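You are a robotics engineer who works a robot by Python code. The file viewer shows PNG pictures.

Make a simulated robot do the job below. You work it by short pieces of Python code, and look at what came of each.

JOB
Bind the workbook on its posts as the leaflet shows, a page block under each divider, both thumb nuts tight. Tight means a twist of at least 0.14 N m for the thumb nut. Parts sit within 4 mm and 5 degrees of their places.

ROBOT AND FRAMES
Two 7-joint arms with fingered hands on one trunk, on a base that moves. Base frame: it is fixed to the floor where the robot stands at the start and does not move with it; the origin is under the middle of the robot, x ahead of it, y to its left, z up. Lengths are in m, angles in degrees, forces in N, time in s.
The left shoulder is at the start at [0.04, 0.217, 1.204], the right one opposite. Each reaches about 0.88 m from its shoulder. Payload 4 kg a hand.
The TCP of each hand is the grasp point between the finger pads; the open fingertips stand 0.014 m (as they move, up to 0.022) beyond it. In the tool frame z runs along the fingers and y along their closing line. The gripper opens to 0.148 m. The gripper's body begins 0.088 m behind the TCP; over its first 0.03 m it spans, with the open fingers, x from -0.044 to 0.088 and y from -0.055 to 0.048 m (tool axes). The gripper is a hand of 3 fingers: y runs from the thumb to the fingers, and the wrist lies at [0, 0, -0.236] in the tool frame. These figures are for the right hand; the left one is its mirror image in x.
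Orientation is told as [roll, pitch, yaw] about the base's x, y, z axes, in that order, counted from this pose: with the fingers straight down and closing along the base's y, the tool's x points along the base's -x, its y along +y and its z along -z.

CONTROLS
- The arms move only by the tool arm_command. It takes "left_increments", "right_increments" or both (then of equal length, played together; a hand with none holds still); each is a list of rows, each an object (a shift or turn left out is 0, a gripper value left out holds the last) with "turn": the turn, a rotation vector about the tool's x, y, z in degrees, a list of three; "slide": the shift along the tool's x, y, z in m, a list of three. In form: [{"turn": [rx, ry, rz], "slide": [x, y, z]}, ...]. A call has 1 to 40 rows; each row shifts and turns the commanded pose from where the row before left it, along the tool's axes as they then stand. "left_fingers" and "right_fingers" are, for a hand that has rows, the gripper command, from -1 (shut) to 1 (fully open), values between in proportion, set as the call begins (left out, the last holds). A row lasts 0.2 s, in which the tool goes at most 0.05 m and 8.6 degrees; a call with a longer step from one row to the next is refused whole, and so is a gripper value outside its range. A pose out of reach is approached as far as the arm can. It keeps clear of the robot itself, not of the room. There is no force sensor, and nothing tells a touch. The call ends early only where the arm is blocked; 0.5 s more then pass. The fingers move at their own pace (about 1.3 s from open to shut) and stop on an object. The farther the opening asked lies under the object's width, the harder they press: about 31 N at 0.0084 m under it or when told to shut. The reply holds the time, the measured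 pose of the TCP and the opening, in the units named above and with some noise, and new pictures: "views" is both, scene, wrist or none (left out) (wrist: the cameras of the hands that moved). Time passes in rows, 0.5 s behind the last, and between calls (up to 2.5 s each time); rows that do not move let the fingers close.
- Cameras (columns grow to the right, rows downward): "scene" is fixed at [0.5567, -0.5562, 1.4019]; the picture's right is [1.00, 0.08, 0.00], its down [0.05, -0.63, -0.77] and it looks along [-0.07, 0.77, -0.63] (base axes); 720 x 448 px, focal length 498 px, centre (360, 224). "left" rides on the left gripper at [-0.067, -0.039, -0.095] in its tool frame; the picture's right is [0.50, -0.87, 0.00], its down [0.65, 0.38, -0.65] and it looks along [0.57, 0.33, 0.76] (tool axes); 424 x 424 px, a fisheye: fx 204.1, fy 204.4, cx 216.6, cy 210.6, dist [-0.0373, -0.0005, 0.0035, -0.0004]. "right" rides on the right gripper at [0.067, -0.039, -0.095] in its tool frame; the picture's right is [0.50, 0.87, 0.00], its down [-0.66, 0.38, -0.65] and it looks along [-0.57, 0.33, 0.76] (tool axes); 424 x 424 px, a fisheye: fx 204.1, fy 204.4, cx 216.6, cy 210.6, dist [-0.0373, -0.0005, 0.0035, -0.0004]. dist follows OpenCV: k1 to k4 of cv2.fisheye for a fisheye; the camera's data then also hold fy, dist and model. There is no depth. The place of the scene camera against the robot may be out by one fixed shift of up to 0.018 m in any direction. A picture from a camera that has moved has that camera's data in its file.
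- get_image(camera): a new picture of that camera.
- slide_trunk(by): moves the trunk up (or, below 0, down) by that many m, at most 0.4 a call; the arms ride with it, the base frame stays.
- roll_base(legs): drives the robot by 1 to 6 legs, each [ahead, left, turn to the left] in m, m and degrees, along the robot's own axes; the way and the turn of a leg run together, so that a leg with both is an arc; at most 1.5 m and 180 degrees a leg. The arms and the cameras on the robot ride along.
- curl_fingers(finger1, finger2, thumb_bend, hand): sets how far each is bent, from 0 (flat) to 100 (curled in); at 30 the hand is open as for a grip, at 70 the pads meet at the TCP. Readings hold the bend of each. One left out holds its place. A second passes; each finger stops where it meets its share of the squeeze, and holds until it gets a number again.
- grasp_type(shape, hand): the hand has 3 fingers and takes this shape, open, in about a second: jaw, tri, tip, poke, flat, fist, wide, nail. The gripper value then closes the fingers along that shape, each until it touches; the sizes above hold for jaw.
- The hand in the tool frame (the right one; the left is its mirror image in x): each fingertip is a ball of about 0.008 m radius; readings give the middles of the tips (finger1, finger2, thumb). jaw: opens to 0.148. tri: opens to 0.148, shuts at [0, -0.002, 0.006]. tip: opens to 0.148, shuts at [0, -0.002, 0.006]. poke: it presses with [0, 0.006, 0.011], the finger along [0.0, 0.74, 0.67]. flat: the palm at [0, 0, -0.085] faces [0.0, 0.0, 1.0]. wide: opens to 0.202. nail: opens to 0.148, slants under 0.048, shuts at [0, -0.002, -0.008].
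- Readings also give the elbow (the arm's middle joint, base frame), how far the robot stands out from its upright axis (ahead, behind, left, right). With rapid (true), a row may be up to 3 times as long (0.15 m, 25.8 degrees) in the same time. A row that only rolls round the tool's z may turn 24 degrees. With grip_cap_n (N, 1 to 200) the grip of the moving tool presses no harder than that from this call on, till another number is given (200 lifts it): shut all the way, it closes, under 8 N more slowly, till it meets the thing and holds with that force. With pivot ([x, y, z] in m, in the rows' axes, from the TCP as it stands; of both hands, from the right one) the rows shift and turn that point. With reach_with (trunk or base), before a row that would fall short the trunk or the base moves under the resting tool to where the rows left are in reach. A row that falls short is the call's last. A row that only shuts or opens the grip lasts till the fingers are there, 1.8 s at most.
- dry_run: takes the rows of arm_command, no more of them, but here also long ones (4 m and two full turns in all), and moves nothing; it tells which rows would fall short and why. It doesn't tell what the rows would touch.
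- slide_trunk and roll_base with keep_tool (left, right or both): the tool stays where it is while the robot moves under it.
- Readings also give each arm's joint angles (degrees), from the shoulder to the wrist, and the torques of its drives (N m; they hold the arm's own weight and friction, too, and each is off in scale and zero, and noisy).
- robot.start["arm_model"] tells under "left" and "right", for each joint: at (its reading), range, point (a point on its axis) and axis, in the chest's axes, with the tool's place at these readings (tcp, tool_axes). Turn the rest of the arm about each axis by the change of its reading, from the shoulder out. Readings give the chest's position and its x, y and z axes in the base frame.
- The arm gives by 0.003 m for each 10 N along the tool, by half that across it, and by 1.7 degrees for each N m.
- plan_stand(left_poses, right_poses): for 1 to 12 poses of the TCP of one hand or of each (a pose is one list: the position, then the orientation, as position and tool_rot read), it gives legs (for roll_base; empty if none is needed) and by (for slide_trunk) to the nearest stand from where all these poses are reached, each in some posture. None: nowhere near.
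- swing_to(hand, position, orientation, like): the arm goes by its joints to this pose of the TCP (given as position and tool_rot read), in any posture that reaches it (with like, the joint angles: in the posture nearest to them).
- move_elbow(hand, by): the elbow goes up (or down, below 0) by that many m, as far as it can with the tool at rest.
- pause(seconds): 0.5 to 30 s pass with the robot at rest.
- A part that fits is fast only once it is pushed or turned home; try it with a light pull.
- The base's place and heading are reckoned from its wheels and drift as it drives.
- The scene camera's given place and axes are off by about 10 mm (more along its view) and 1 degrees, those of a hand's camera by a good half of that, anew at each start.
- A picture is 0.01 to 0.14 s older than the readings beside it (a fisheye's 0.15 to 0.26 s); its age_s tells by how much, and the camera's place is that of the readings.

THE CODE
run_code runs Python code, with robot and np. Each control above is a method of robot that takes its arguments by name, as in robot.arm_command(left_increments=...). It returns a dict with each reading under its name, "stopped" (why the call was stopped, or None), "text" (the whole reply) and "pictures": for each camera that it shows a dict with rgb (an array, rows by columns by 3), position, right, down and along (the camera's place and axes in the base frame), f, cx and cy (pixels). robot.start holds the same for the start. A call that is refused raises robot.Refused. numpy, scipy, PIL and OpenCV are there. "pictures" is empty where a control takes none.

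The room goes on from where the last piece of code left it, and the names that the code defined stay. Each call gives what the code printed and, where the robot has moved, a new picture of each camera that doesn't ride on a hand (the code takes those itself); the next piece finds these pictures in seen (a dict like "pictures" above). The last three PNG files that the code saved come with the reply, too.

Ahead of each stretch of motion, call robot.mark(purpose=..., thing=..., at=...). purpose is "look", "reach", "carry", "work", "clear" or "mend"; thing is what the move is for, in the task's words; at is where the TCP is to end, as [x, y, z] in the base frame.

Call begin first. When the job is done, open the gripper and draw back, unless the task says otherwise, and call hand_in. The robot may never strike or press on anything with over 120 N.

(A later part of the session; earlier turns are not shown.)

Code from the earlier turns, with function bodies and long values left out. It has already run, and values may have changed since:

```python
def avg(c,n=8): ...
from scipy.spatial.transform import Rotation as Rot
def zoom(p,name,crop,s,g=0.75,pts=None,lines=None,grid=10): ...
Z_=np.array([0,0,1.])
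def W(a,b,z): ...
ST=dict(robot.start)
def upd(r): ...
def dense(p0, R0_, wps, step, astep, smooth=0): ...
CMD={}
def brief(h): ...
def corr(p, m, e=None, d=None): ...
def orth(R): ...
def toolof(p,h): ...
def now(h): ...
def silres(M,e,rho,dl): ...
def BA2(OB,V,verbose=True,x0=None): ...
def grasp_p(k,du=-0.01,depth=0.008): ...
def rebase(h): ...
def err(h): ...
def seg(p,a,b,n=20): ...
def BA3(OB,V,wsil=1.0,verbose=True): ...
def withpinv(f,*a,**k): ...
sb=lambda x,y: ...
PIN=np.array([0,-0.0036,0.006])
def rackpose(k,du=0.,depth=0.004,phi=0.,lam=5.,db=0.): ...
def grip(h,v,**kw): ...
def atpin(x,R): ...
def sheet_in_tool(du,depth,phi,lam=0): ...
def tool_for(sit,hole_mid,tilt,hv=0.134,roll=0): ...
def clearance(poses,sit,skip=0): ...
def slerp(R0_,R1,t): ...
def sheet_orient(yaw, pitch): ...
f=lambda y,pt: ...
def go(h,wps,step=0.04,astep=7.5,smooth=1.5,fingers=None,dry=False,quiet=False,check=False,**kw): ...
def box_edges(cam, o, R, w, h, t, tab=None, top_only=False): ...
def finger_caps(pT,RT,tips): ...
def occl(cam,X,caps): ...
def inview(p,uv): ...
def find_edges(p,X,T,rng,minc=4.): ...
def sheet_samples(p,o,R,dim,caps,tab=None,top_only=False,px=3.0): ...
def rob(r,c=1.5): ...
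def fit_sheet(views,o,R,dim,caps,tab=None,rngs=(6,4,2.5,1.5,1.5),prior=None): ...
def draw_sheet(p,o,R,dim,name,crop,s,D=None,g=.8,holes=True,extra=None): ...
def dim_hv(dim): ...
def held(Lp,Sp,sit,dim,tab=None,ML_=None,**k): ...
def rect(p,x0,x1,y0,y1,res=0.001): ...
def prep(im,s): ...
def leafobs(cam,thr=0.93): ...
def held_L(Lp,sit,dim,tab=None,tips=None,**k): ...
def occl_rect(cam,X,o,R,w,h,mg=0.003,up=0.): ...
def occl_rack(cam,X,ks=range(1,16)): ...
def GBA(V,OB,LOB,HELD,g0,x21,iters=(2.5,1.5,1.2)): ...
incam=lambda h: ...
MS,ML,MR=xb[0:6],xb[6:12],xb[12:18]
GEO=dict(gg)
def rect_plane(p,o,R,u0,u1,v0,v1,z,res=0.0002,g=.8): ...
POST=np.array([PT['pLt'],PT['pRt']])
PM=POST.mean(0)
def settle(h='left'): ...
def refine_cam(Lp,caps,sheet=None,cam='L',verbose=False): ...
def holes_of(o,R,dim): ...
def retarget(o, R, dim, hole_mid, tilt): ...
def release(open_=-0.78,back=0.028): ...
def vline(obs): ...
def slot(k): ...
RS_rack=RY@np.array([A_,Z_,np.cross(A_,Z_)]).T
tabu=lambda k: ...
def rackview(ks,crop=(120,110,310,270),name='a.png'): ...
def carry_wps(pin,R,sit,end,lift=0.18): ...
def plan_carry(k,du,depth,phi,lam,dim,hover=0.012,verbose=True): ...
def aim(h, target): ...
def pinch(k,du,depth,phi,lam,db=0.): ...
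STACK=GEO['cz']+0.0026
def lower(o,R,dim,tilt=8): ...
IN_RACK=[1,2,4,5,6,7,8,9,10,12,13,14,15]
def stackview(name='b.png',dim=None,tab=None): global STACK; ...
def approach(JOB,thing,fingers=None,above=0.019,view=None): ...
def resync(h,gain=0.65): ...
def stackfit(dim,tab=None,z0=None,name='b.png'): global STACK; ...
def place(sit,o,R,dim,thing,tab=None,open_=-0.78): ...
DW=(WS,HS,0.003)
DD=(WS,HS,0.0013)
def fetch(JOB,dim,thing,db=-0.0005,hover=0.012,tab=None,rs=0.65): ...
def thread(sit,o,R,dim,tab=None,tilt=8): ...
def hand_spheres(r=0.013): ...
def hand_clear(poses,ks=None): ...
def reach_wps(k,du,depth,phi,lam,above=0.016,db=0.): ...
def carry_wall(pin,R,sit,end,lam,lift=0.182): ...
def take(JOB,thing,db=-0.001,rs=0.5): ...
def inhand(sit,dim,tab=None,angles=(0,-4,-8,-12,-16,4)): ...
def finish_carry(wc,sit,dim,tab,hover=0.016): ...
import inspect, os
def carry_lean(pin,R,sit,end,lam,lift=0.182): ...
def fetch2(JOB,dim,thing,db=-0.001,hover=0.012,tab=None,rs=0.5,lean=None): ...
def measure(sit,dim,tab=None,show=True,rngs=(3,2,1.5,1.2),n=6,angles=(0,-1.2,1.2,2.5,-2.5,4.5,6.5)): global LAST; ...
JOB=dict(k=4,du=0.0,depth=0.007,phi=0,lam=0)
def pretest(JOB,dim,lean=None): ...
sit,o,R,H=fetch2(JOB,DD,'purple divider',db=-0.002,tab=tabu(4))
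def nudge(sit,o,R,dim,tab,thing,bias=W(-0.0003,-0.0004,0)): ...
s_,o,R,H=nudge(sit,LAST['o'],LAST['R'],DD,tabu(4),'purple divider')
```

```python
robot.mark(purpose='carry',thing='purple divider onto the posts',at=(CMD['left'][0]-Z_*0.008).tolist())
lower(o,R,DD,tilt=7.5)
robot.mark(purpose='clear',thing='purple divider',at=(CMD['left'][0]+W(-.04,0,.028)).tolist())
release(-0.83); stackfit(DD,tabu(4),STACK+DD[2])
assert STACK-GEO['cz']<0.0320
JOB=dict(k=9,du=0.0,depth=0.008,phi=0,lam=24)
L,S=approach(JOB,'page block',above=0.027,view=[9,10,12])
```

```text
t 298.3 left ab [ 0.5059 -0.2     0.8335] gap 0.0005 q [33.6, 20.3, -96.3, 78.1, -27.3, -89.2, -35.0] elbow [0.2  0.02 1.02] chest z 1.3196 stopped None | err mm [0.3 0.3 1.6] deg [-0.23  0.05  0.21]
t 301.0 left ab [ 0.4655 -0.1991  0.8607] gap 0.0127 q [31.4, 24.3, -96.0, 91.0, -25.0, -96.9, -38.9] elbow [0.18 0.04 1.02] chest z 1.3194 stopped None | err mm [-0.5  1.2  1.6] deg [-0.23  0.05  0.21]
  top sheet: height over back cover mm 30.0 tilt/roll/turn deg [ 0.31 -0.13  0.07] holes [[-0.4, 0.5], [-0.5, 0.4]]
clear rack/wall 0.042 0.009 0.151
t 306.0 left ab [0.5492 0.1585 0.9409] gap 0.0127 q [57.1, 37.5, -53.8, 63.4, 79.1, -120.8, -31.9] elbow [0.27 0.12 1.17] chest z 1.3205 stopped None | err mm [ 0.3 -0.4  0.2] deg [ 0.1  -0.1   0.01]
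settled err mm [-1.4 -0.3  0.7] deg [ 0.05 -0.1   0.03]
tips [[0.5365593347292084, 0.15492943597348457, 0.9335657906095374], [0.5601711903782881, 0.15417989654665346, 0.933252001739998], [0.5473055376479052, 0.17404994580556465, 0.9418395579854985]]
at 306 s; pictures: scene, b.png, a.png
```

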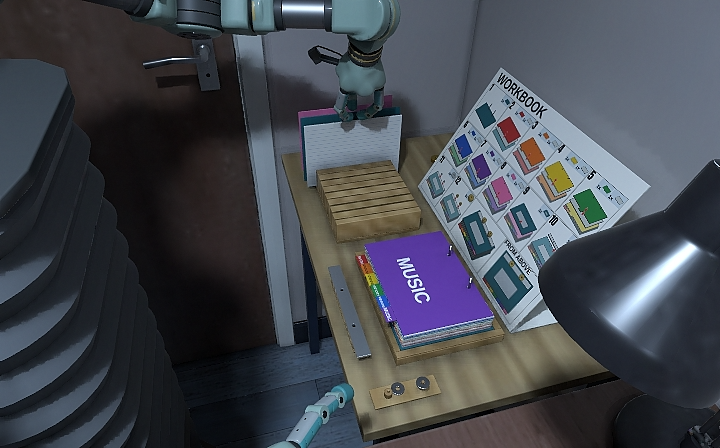

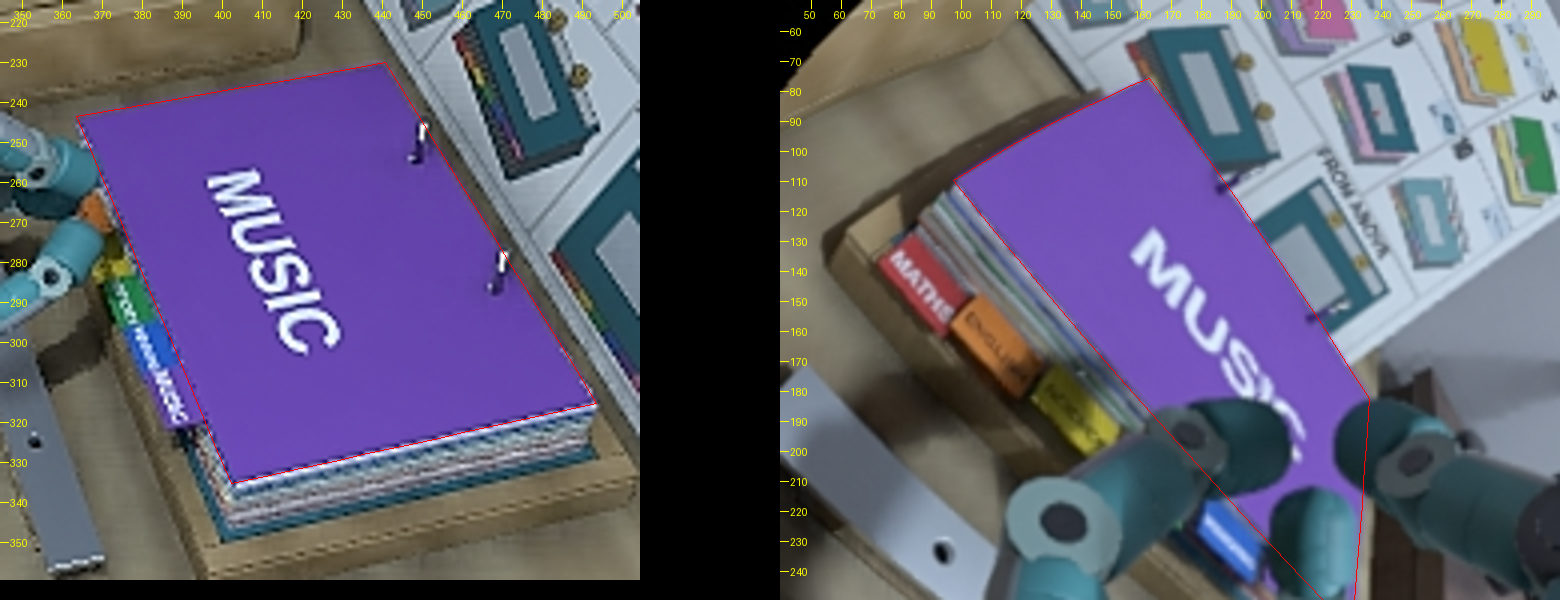

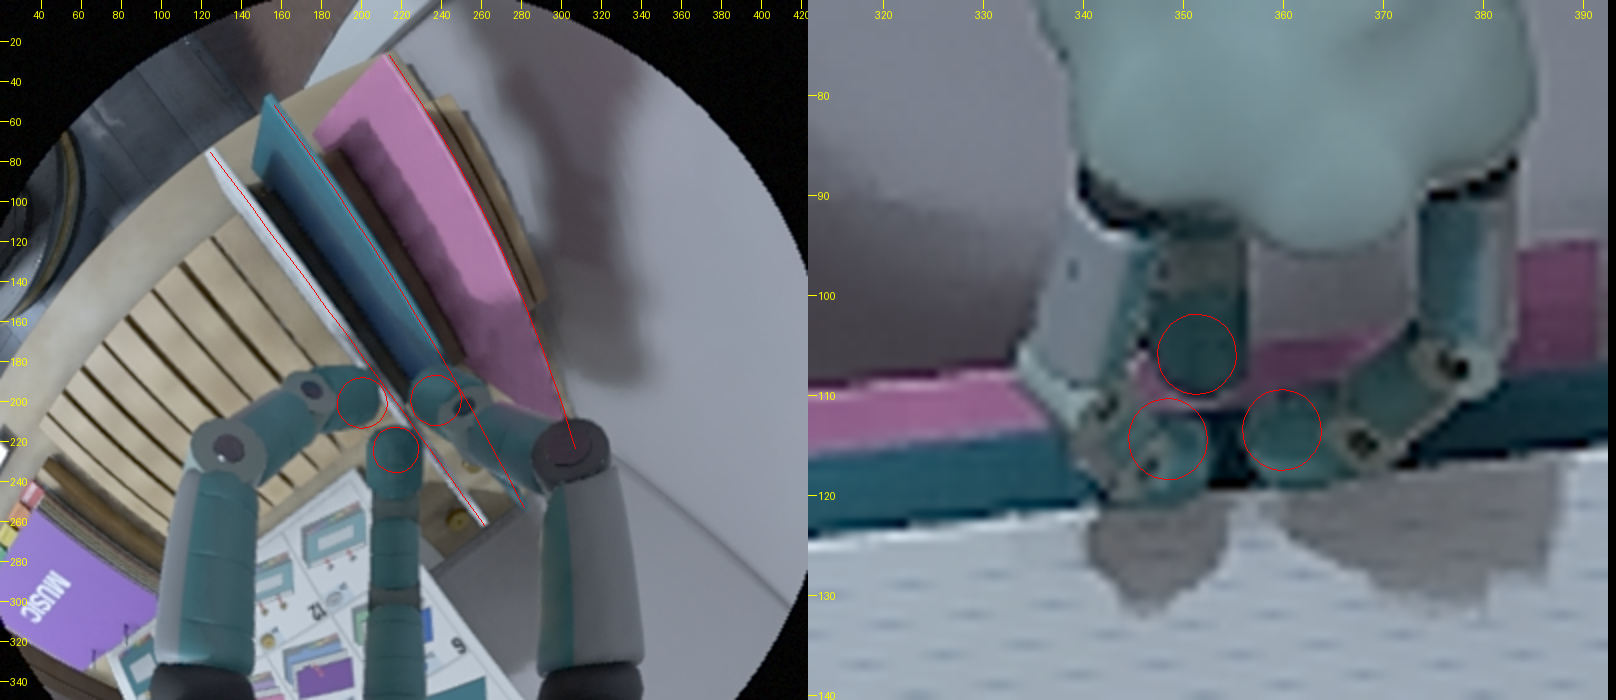

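```python
def thumb_clear(poses,r):
    P=np.vstack([np.linspace([0,-r,.006],[0,-r-.018,-.011],10),np.linspace([0,-r-.018,-.011],[0,-.047,-.042],10)]); out=[]
    for p,R in poses:
        Y=(p+P@R.T-slot(10))@RS_rack
        dd=np.stack([np.maximum(Y[:,1]-.008,0),np.maximum(np.abs(Y[:,2])-.00125,0)],1); out.append((np.linalg.norm(dd,axis=1)-.0083).min())
    return np.array(out)
t=rackpose(**JOB,db=-0.0012); print(thumb_clear([t],0.0135))
g,sit,end,wc=plan_carry(**JOB,dim=DW,verbose=False)
def carry_unlean(pin,R,sit,end):
    w=carry_wps(pin,R,sit,end); Ru=w[1][1]
    return [atpin(pin+Z_*0.007,R)+(0.007,),atpin(pin+Z_*0.018,slerp(R,Ru,0.45))+(0.008,),atpin(pin+Z_*0.03,Ru)+(0.008,)]+w[2:]
for w in (wc,carry_unlean(t[0]+t[1]@PIN,t[1],sit,end)):
    P=dense(*t,w,0.035,7,1.5); print(len(P),(thumb_clear(P[:9],0.0095)*1000).round(1),[round((p+R@PIN-t[0]-t[1]@PIN)[2]*1000) for p,R in P[:9]],[round(np.degrees(np.arccos(-R[2,2])),1) for p,R in P[:9]])
pretest(JOB,DW)
```

```text
[-0.0006]
34 [  2.8   4.    5.5   7.9  13.4  34.1  67.2 101.3 135. ] [3, 9, 16, 22, 31, 56, 90, 125, 158] [np.float64(24.0), np.float64(21.7), np.float64(15.6), np.float64(8.7), np.float64(2.5), np.float64(0.0), np.float64(0.0), np.float64(0.0), np.float64(0.0)]
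34 [  3.    4.8   6.5   9.   14.4  34.7  67.7 101.7 135.3] [2, 9, 16, 22, 31, 56, 90, 125, 159] [np.float64(24.0), np.float64(21.7), np.float64(15.6), np.float64(8.7), np.float64(2.5), np.float64(0.0), np.float64(0.0), np.float64(0.0), np.float64(0.0)]
37 every row is in reach
left fingertips at the last pose, as now bent (base frame): [[0.508, -0.017, 0.854], [0.516, -0.039, 0.854], [0.515, -0.027, 0.874]]
at 306 s; pictures: scene
```

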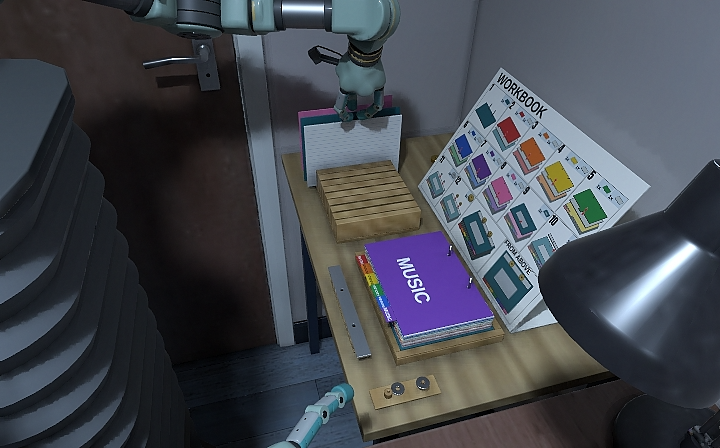

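```python
sit,o,R,H=fetch2(JOB,DW,'page block',db=-0.0013)
```

```text
t 307.9 left ab [0.5488 0.158  0.9147] gap 0.0128 q [55.8, 35.9, -54.5, 59.5, 75.0, -114.9, -35.5] elbow [0.27 0.12 1.16] chest z 1.3205 stopped None | err mm [-0.1  0.4  1. ] deg [ 0.1  -0.1   0.01]
t 308.8 left ab [0.5489 0.1579 0.9146] gap 0.0035 q [55.7, 35.9, -54.5, 59.5, 75.0, -114.9, -35.5] elbow [0.27 0.12 1.16] chest z 1.3205 stopped None | err mm [-0.1  0.2  0.9] deg [-0.1  -0.   -0.09]
   tips [[-0.0066, 0.0041, 0.0057], [0.0054, 0.0048, 0.0064], [-0.0003, -0.0147, 0.0056]] [70.0, 70.0, 67.0] tq [17.05, 6.53, 6.84, 3.08, -0.86, -0.4, -0.09]
Traceback (most recent call last):
  File "code109", line 1, in <module>
    sit,o,R,H=fetch2(JOB,DW,'page block',db=-0.0013)
              ~~~~~~^^^^^^^^^^^^^^^^^^^^^^^^^^^^^^^^
  File "code91", line 2, in fetch2
    take(JOB,thing,db,rs)
    ~~~~^^^^^^^^^^^^^^^^^
  File "code81", line 8, in take
    assert 0.0085<gap<0.017,'unexpected opening'
           ^^^^^^^^^^^^^^^^
AssertionError: unexpected opening
at 309 s; pictures: scene
```

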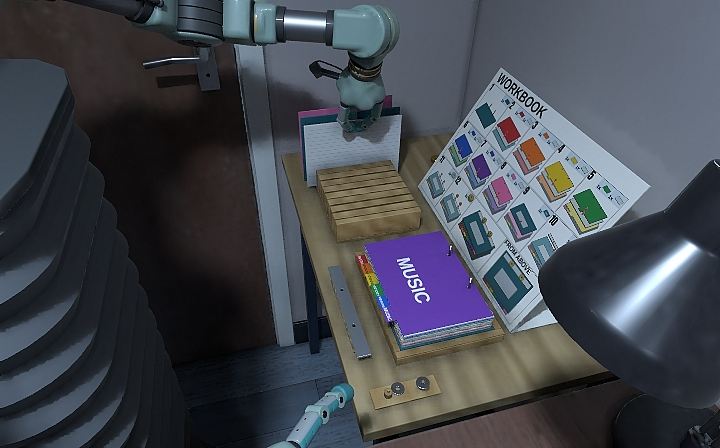

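```python
L,S=rackview([9,10,12])
print(np.array(ST['left_fingertips']))
pc=corr(L,ML); zoom(pc,'b.png',(150,130,300,280),7,0.55)
Rp=avg('right',6); zoom(corr(Rp,MR),'c.png',(220,220,330,320),10,0.6)
```

```text
settled err mm [-0.2 -0.2  0.5] deg [-0.14 -0.05 -0.01]
tips [[0.5421928840180309, 0.1558756298497352, 0.9073824743660868], [0.5541969556697991, 0.1556595470282698, 0.9064683780946353], [0.5482851193437461, 0.1731011543416369, 0.9150835116153799]]
[[-0.0066  0.0041  0.0057]
 [ 0.0054  0.0048  0.0064]
 [-0.0003 -0.0147  0.0056]]
at 309 s; pictures: a.png, b.png, c.png
```

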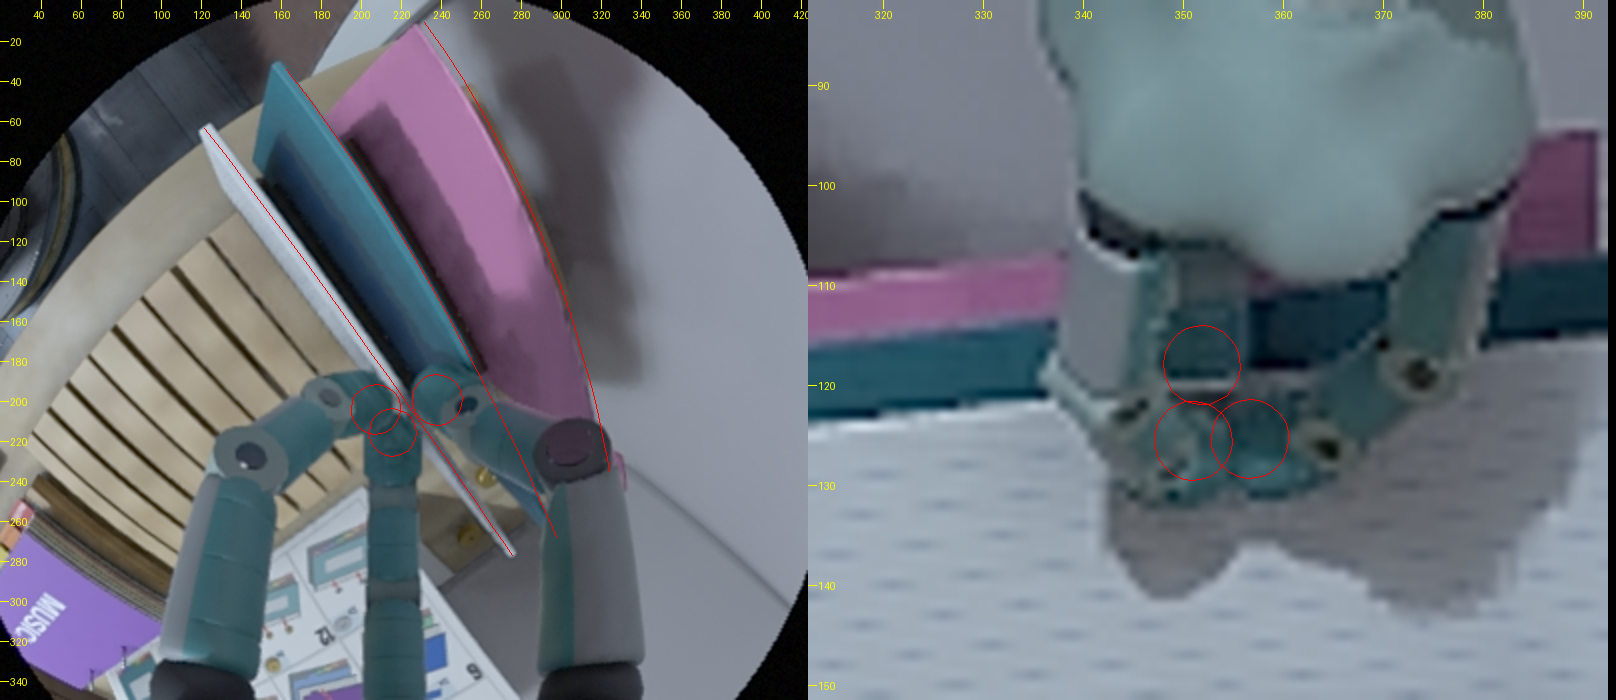

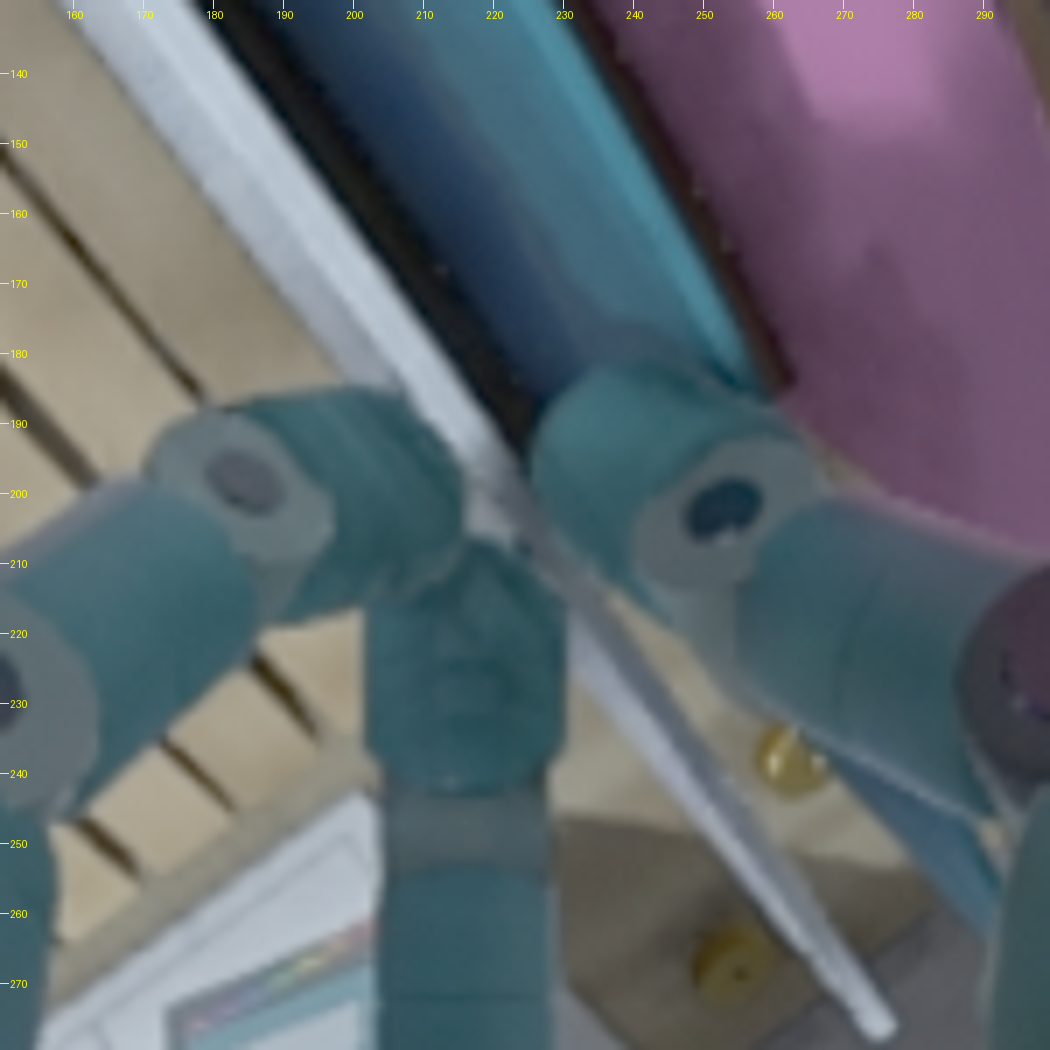

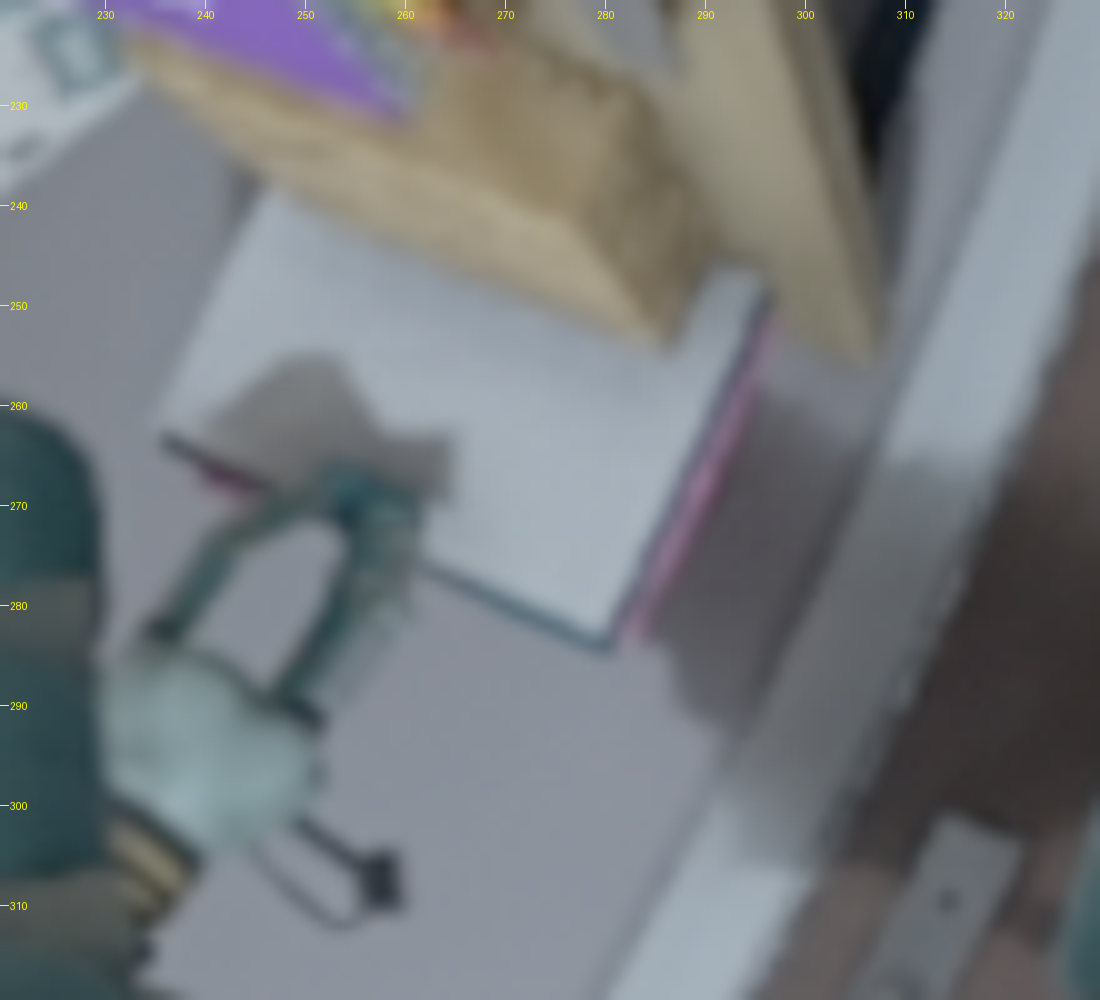

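```python
IN_RACK.remove(9)
g,sit,end,wc=plan_carry(**JOB,dim=DW,hover=0.012,verbose=False)
p,R=CMD['left']; w=carry_unlean(p+R@PIN,R,sit,end)
robot.mark(purpose='carry',thing='page block onto the posts',at=end[0].tolist())
go('left',w[:3],step=0.035,astep=7,smooth=1)
print(np.array(ST['left_fingertips']))
s_=inhand(sit,DW,angles=(0,-4,4,8))
```

```text
t 310.7 left ab [0.5487 0.16   0.9459] gap 0.0054 q [58.2, 40.3, -43.4, 51.9, 93.8, -113.8, -50.9] elbow [0.27 0.14 1.19] chest z 1.3205 stopped None | err mm [-0.2  0.2  0.2] deg [ 0.2   0.2  -0.09]
[[-0.0053  0.0029  0.005 ]
 [ 0.005   0.0024  0.0051]
 [-0.0007 -0.0104  0.0042]]
in hand [-0.3 -2.2  1.3] [1.4 0.1 0.2] [(90, 0.23, 0.78), (106, 0.17, 0.92)]
at 311 s; pictures: scene, a.png
```

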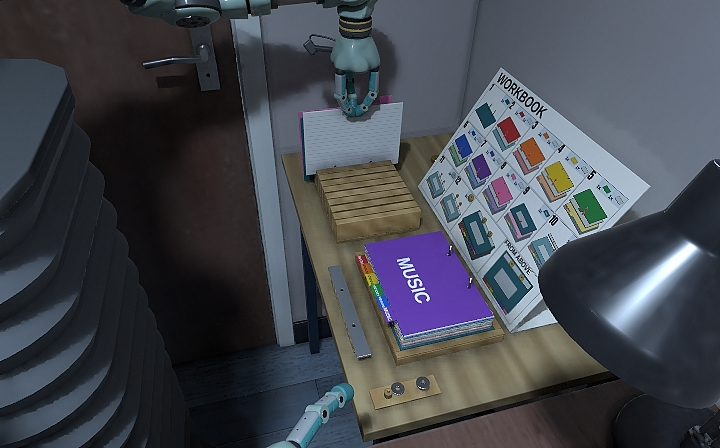

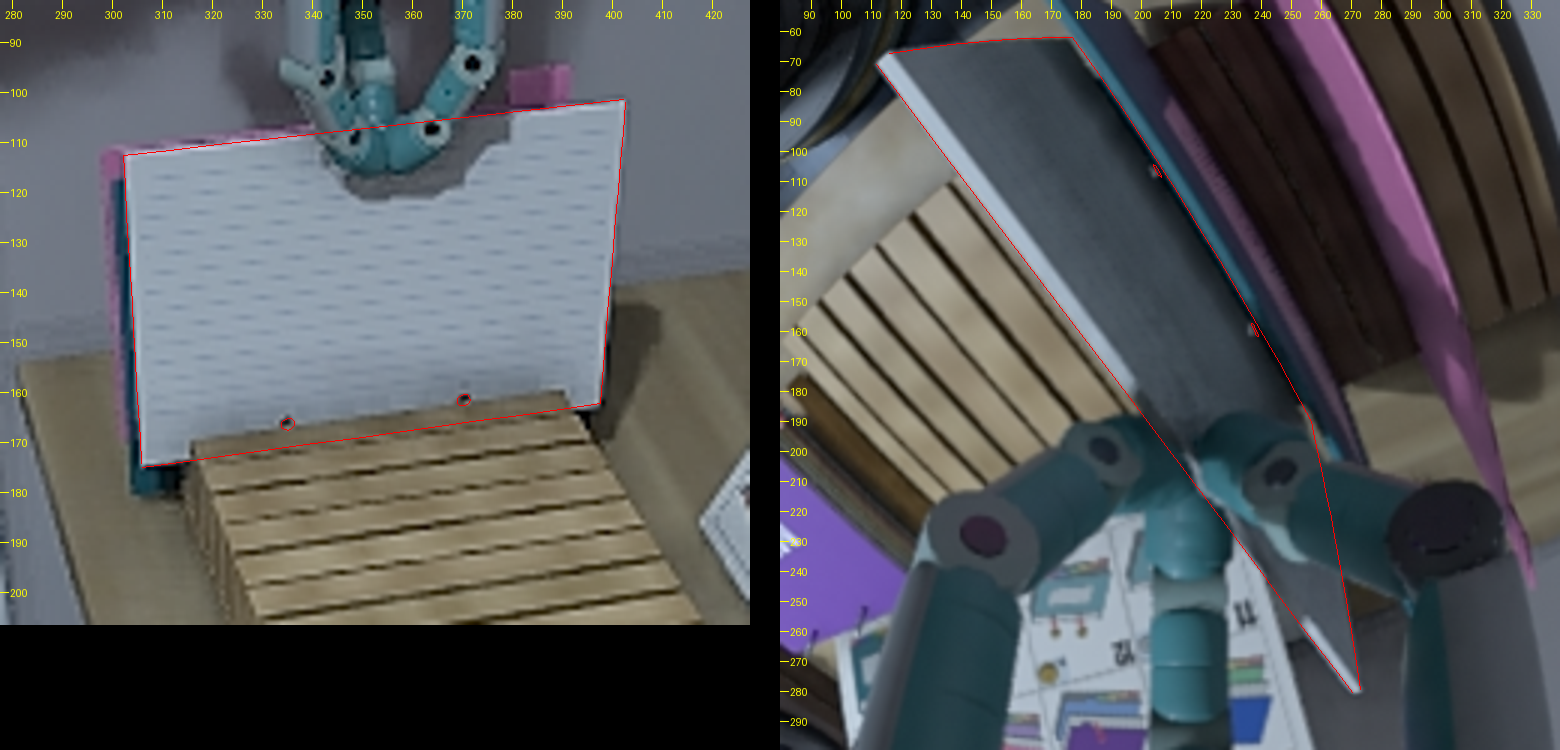

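```python
sit=(np.array([0.0015,-0.0026,0.0013]),sit[1])
end=tool_for(sit,PM+Z_*0.012,8,hv=DW[1]-dim_hv(DW))
w2=w[3:-2]+[(end[0]+W(-.003,0,.03),end[1]),(end[0],end[1],0.015)]
assert go('left',w2,step=0.035,astep=7,smooth=1.5,dry=True)
go('left',w2,step=0.035,astep=7,smooth=1.5)
sit,o,R,H=measure(sit,DW,None,rngs=(6,4,3,2,1.5,1.2))
```

```text
30 every row is in reach
t 317.8 left ab [ 0.5044 -0.201   0.8629] gap 0.0054 q [27.8, 22.7, -83.3, 86.8, -32.0, -83.3, -48.3] elbow [0.17 0.03 1.01] chest z 1.3191 stopped None | err mm [ 0.2 -0.1  1.9] deg [ 0.1   0.2  -0.22]
  cam fix 6 17 [-0.2 -0.2 -0.3] [ 0.2  0.1 -1.5]
  candidates [(np.float64(1.7), [-2.0, 0.8, 12.9]), (np.float64(1.7), [-2.0, 0.8, 12.9]), (np.float64(1.7), [-2.0, 0.8, 12.9]), (np.float64(1.7), [-2.0, 0.8, 12.9]), (np.float64(1.7), [-2.0, 0.8, 12.9]), (np.float64(1.63), [-2.5, -0.2, 13.4])]
  holes-tips mm [[-1.7, 0.9, 13.9], [-2.2, 0.8, 11.9]] fit [(107, 0.22, 0.98), (106, 0.13, 0.99)] tilt 8.7 in hand [ 0.4 -2.9 -0.2]
at 318 s; pictures: scene, a.png
```

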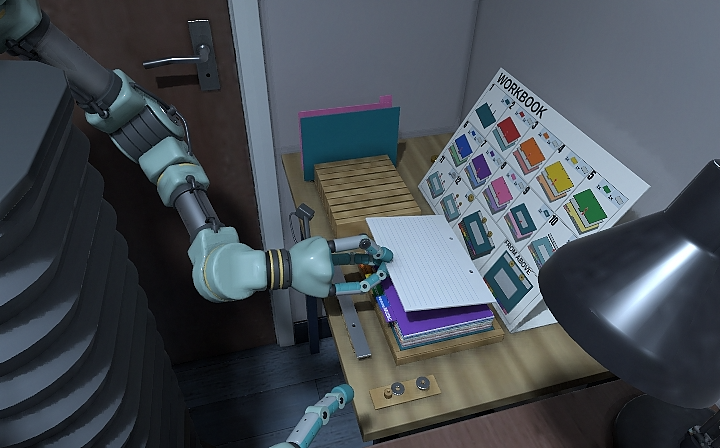

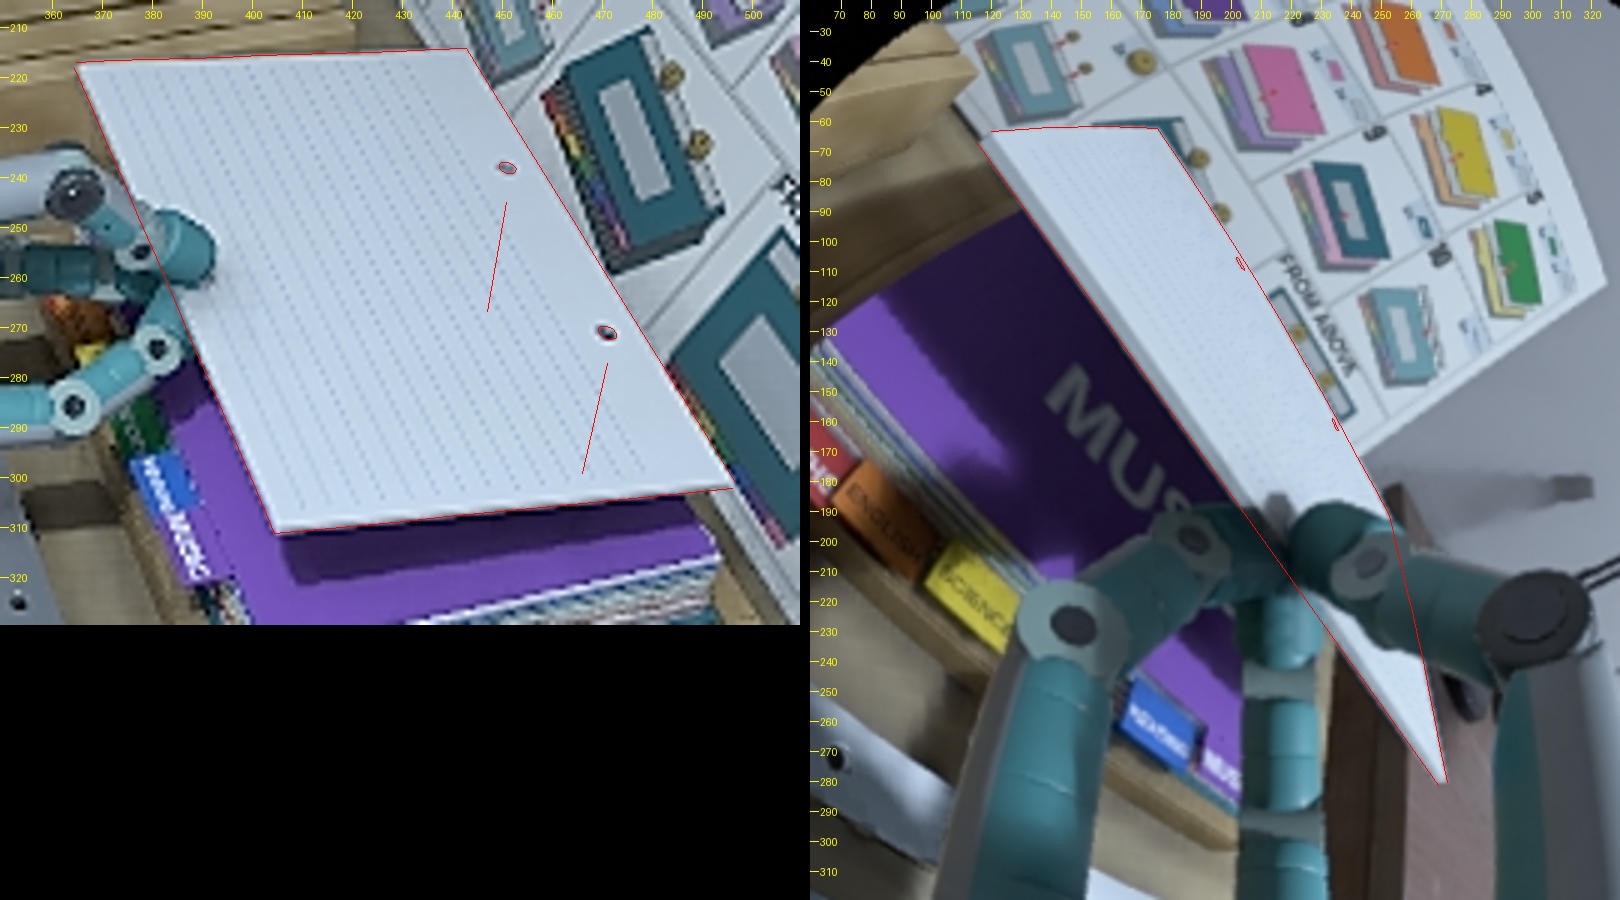

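```python
def thread(sit,o,R,dim,tab=None,tilt=8,deep=0.010):
    lat=lambda o,R:np.linalg.norm((holes_of(o,R,dim)-POST)[:,:2],axis=1).max()
    for zz,bias in((0.005,W(-.0004,-.001,0)),(0.004,W(0,0,0))):
        go('left',[retarget(o,R,dim,PM+Z_*zz+bias,tilt)],step=0.006,astep=2,smooth=1,quiet=True)
        sit,o,R,H=measure(sit,dim,tab,show=False)
        if lat(o,R)<0.0018: break
    else: raise RuntimeError('not centred')
    c=PM+W(-.0002,-.0001,0)
    go('left',[retarget(o,R,dim,c+Z_*0.0025,tilt),retarget(o,R,dim,c-Z_*deep,tilt)],step=0.004,astep=3,smooth=1,quiet=True)
    s2_,o,R,H=measure(sit,dim,tab,show=False); d=np.degrees(Rot.from_matrix(sit[1].T@s2_[1]).as_rotvec()); dz=(H-POST)[:,2]
    print('  turn in grip',d.round(2))
    zoom(LAST['ps'],'c.png',(420,228,500,296),7,1.0)
    ok=np.abs(d[:2]).max()<1.7 and dz.max()<-0.005 and lat(o,R)<0.0022
    return ok,s2_,o,R
place(sit,o,R,DW,'page block',None,open_=-0.82)
assert STACK-GEO['cz']<0.0355
for phi in (0,3,5):
    JOB=dict(k=12,du=0.0,depth=0.007,phi=phi,lam=0)
    w=reach_wps(**JOB,above=0.02)+[rackpose(**JOB)+(0.01,)]
    if go('left',w,smooth=2,dry=True): break
print(JOB,hand_clear([rackpose(**JOB)],ks=[10]))
L,S=approach(JOB,'pink divider',above=0.020,view=[10,12])
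```

```text
cam fix 6 16 [ 0.3 -0.1  0.2] [ 1.8 -1.4 -2. ]
  candidates [(np.float64(1.68), [-0.6, 0.2, 5.4]), (np.float64(1.68), [-0.6, 0.2, 5.4]), (np.float64(1.68), [-0.6, 0.2, 5.4]), (np.float64(1.68), [-0.6, 0.2, 5.4]), (np.float64(1.68), [-0.6, 0.2, 5.4]), (np.float64(1.26), [1.1, -1.8, 8.8])]
  holes-tips mm [[-0.8, 0.2, 5.5], [-0.4, 0.1, 5.3]] fit [(107, 0.26, 0.97), (107, 0.13, 0.98)] tilt 7.9 in hand [ 0.3 -3.6 -0.2]
  cam fix 6 15 [-0.1  0.1 -0.3] [1.1 2.8 0.7]
  candidates [(np.float64(1.82), [0.8, -0.4, -11.5]), (np.float64(1.81), [0.7, -0.4, -11.5]), (np.float64(1.7), [-0.5, -0.5, -11.1]), (np.float64(1.7), [-0.5, -0.5, -11.1]), (np.float64(1.68), [-0.2, -0.6, -11.2]), (np.float64(1.29), [3.2, -3.3, -5.9])]
  holes-tips mm [[1.1, -0.3, -11.7], [0.6, -0.4, -11.2]] fit [(106, 0.11, 1.0), (107, 0.1, 0.99)] tilt 8.1 in hand [-1.  -2.2  0.8]
  turn in grip [-0.07  0.09  0.08]
t 321.3 left ab [ 0.5062 -0.2027  0.8356] gap 0.0054 q [26.5, 19.8, -83.6, 78.6, -36.6, -81.6, -42.0] elbow [0.17 0.02 1.  ] chest z 1.3191 stopped None | err mm [1.1 0.5 2.9] deg [-0.08  0.17 -0.07]
t 324.1 left ab [ 0.4652 -0.2033  0.8608] gap 0.0129 q [22.5, 23.2, -82.2, 90.7, -35.3, -87.2, -47.5] elbow [0.14 0.04 1.  ] chest z 1.3191 stopped None | err mm [-0.2  0.5  1. ] deg [0.12 0.08 0.13]
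  top sheet: height over back cover mm 33.4 tilt/roll/turn deg [ 0.18 -0.16 -0.08] holes [[-0.3, -0.3], [-0.2, -0.4]]
22 every row is in reach
{'k': 12, 'du': 0.0, 'depth': 0.007, 'phi': 0, 'lam': 0} [[0.0162 0.0493]]
clear rack/wall 0.033 0.007 0.049
t 329.0 left ab [0.5502 0.2302 0.9372] gap 0.0141 q [64.0, 36.0, -33.7, 26.4, 78.9, -105.6, -74.9] elbow [0.29 0.12 1.21] chest z 1.321 stopped None | err mm [2.1 2.  0.5] deg [-0.    0.1   0.01]
settled err mm [1.3 3.3 0.3] deg [-0.05  0.11 -0.01]
tips [[0.5376146922422622, 0.2245373776165751, 0.9306362241092054], [0.5622137032696187, 0.2248271808032762, 0.9309893113349317], [0.5494677069173911, 0.24557819230519282, 0.930494236960391]]
at 329 s; pictures: scene, c.png, b.png, a.png
```

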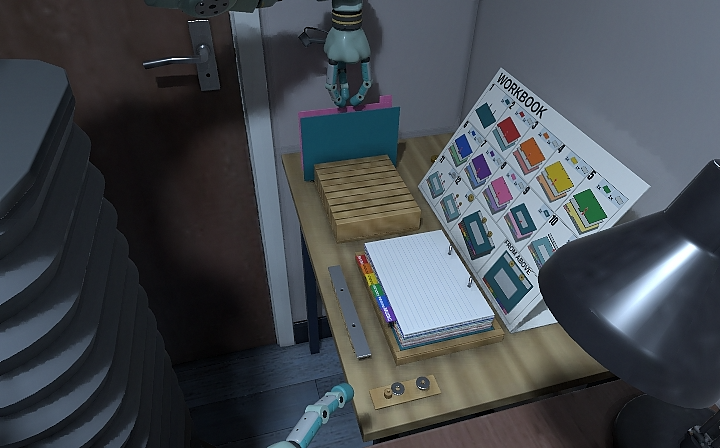

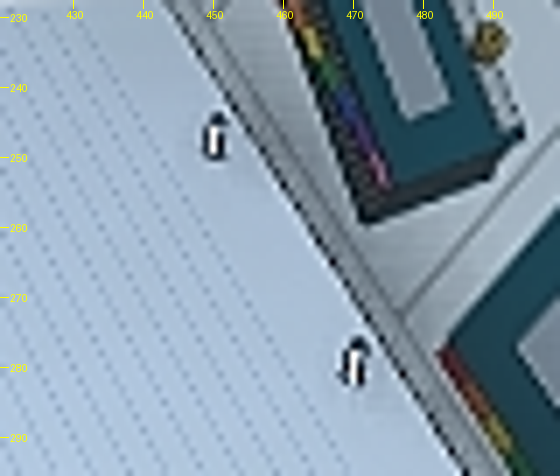

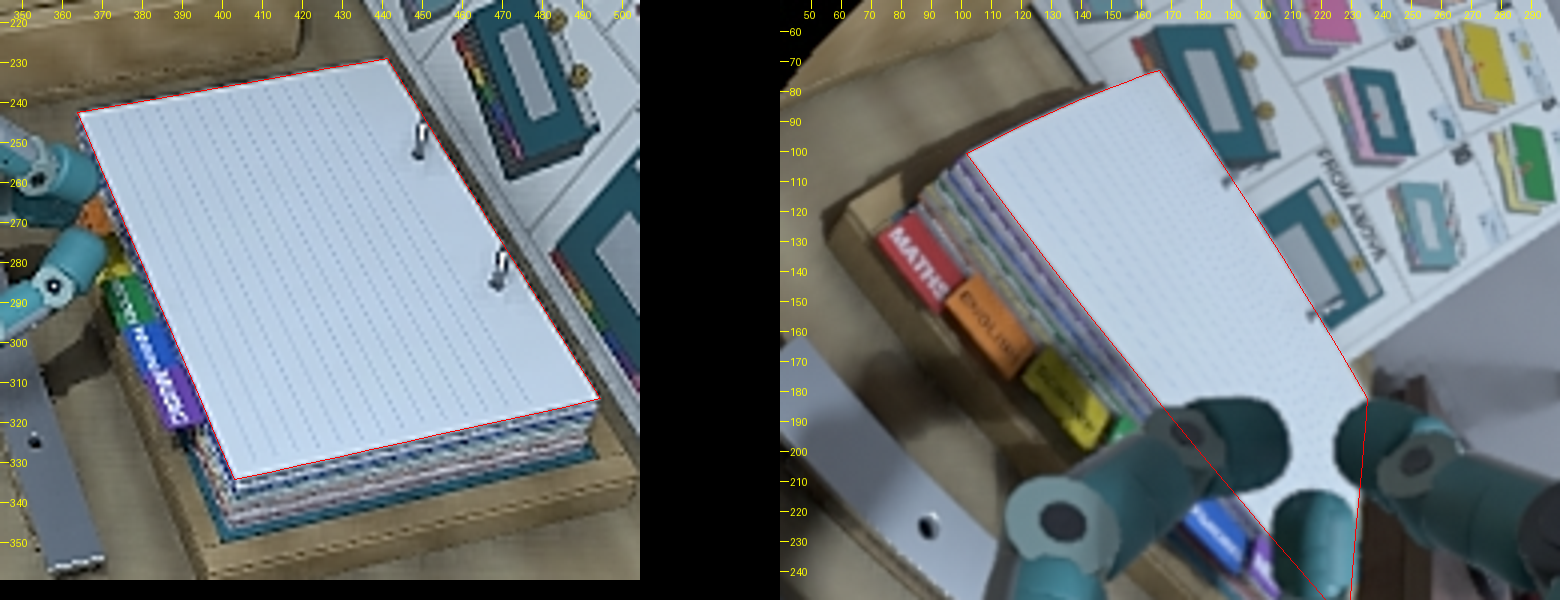

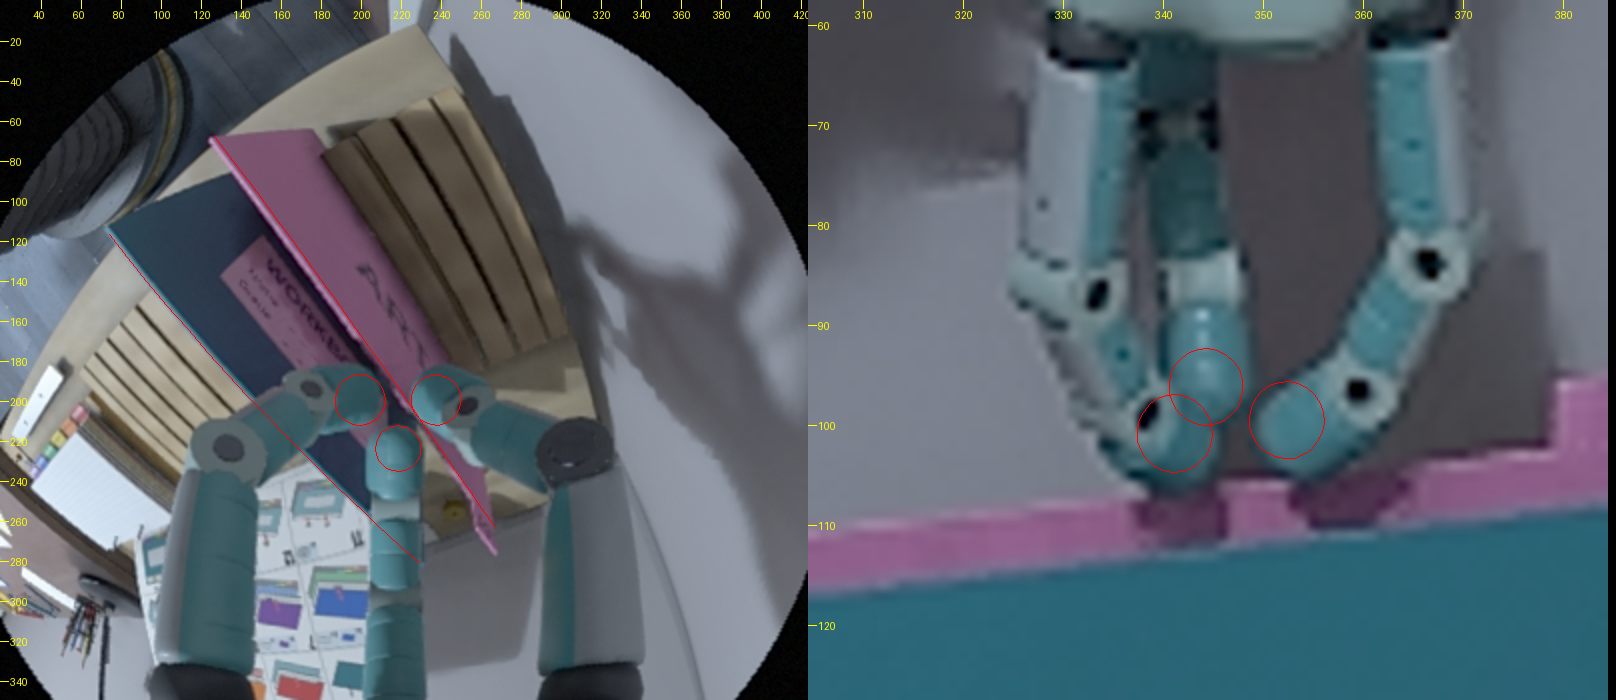

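```python
sit,o,R,H=fetch2(JOB,DD,'pink divider',db=-0.001,rs=0.8,tab=tabu(12))
```

```text
t 330.7 left ab [0.5488 0.2268 0.9167] gap 0.0141 q [63.0, 35.0, -34.0, 24.1, 77.4, -101.8, -77.3] elbow [0.29 0.11 1.21] chest z 1.321 stopped None | err mm [ 0.6 -0.4  0. ] deg [-0.    0.1   0.01]
t 332.2 left ab [0.5488 0.2268 0.9165] gap 0.0028 q [63.0, 35.0, -34.0, 24.2, 77.4, -101.8, -77.3] elbow [0.29 0.11 1.21] chest z 1.321 stopped None | err mm [ 0.6 -0.4 -0.2] deg [0.1  0.1  0.01]
   tips [[-0.0053, 0.0031, 0.0049], [0.0043, 0.0027, 0.0038], [0.0002, -0.0077, 0.0051]] [71.0, 71.0, 69.0] tq [17.47, 6.46, 4.07, 3.98, -0.23, 0.12, -0.04]
33 every row is in reach
t 339.2 left ab [ 0.5057 -0.2031  0.8639] gap 0.003 q [22.5, 21.3, -74.5, 86.3, -38.9, -76.4, -54.2] elbow [0.15 0.03 1.  ] chest z 1.3203 stopped None | err mm [-0.7 -1.4  3.2] deg [ 0.1  -0.2  -0.02]
  cam fix 6 17 [-0.5 -0.4  0.9] [-0.3 -2.  -0.5]
  candidates [(np.float64(1.69), [-2.0, -2.7, 16.4]), (np.float64(1.69), [-2.0, -2.7, 16.4]), (np.float64(1.69), [-2.0, -2.7, 16.4]), (np.float64(1.69), [-2.0, -2.7, 16.4]), (np.float64(1.69), [-2.0, -2.7, 16.4]), (np.float64(1.69), [-2.0, -2.7, 16.4])]
  holes-tips mm [[-2.0, -2.6, 15.4], [-2.0, -2.7, 17.3]] fit [(103, 0.25, 0.98), (93, 0.15, 1.0)] tilt 7.8 in hand [ 1.5 -3.9 -2.2]
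at 339 s; pictures: scene, a.png
```

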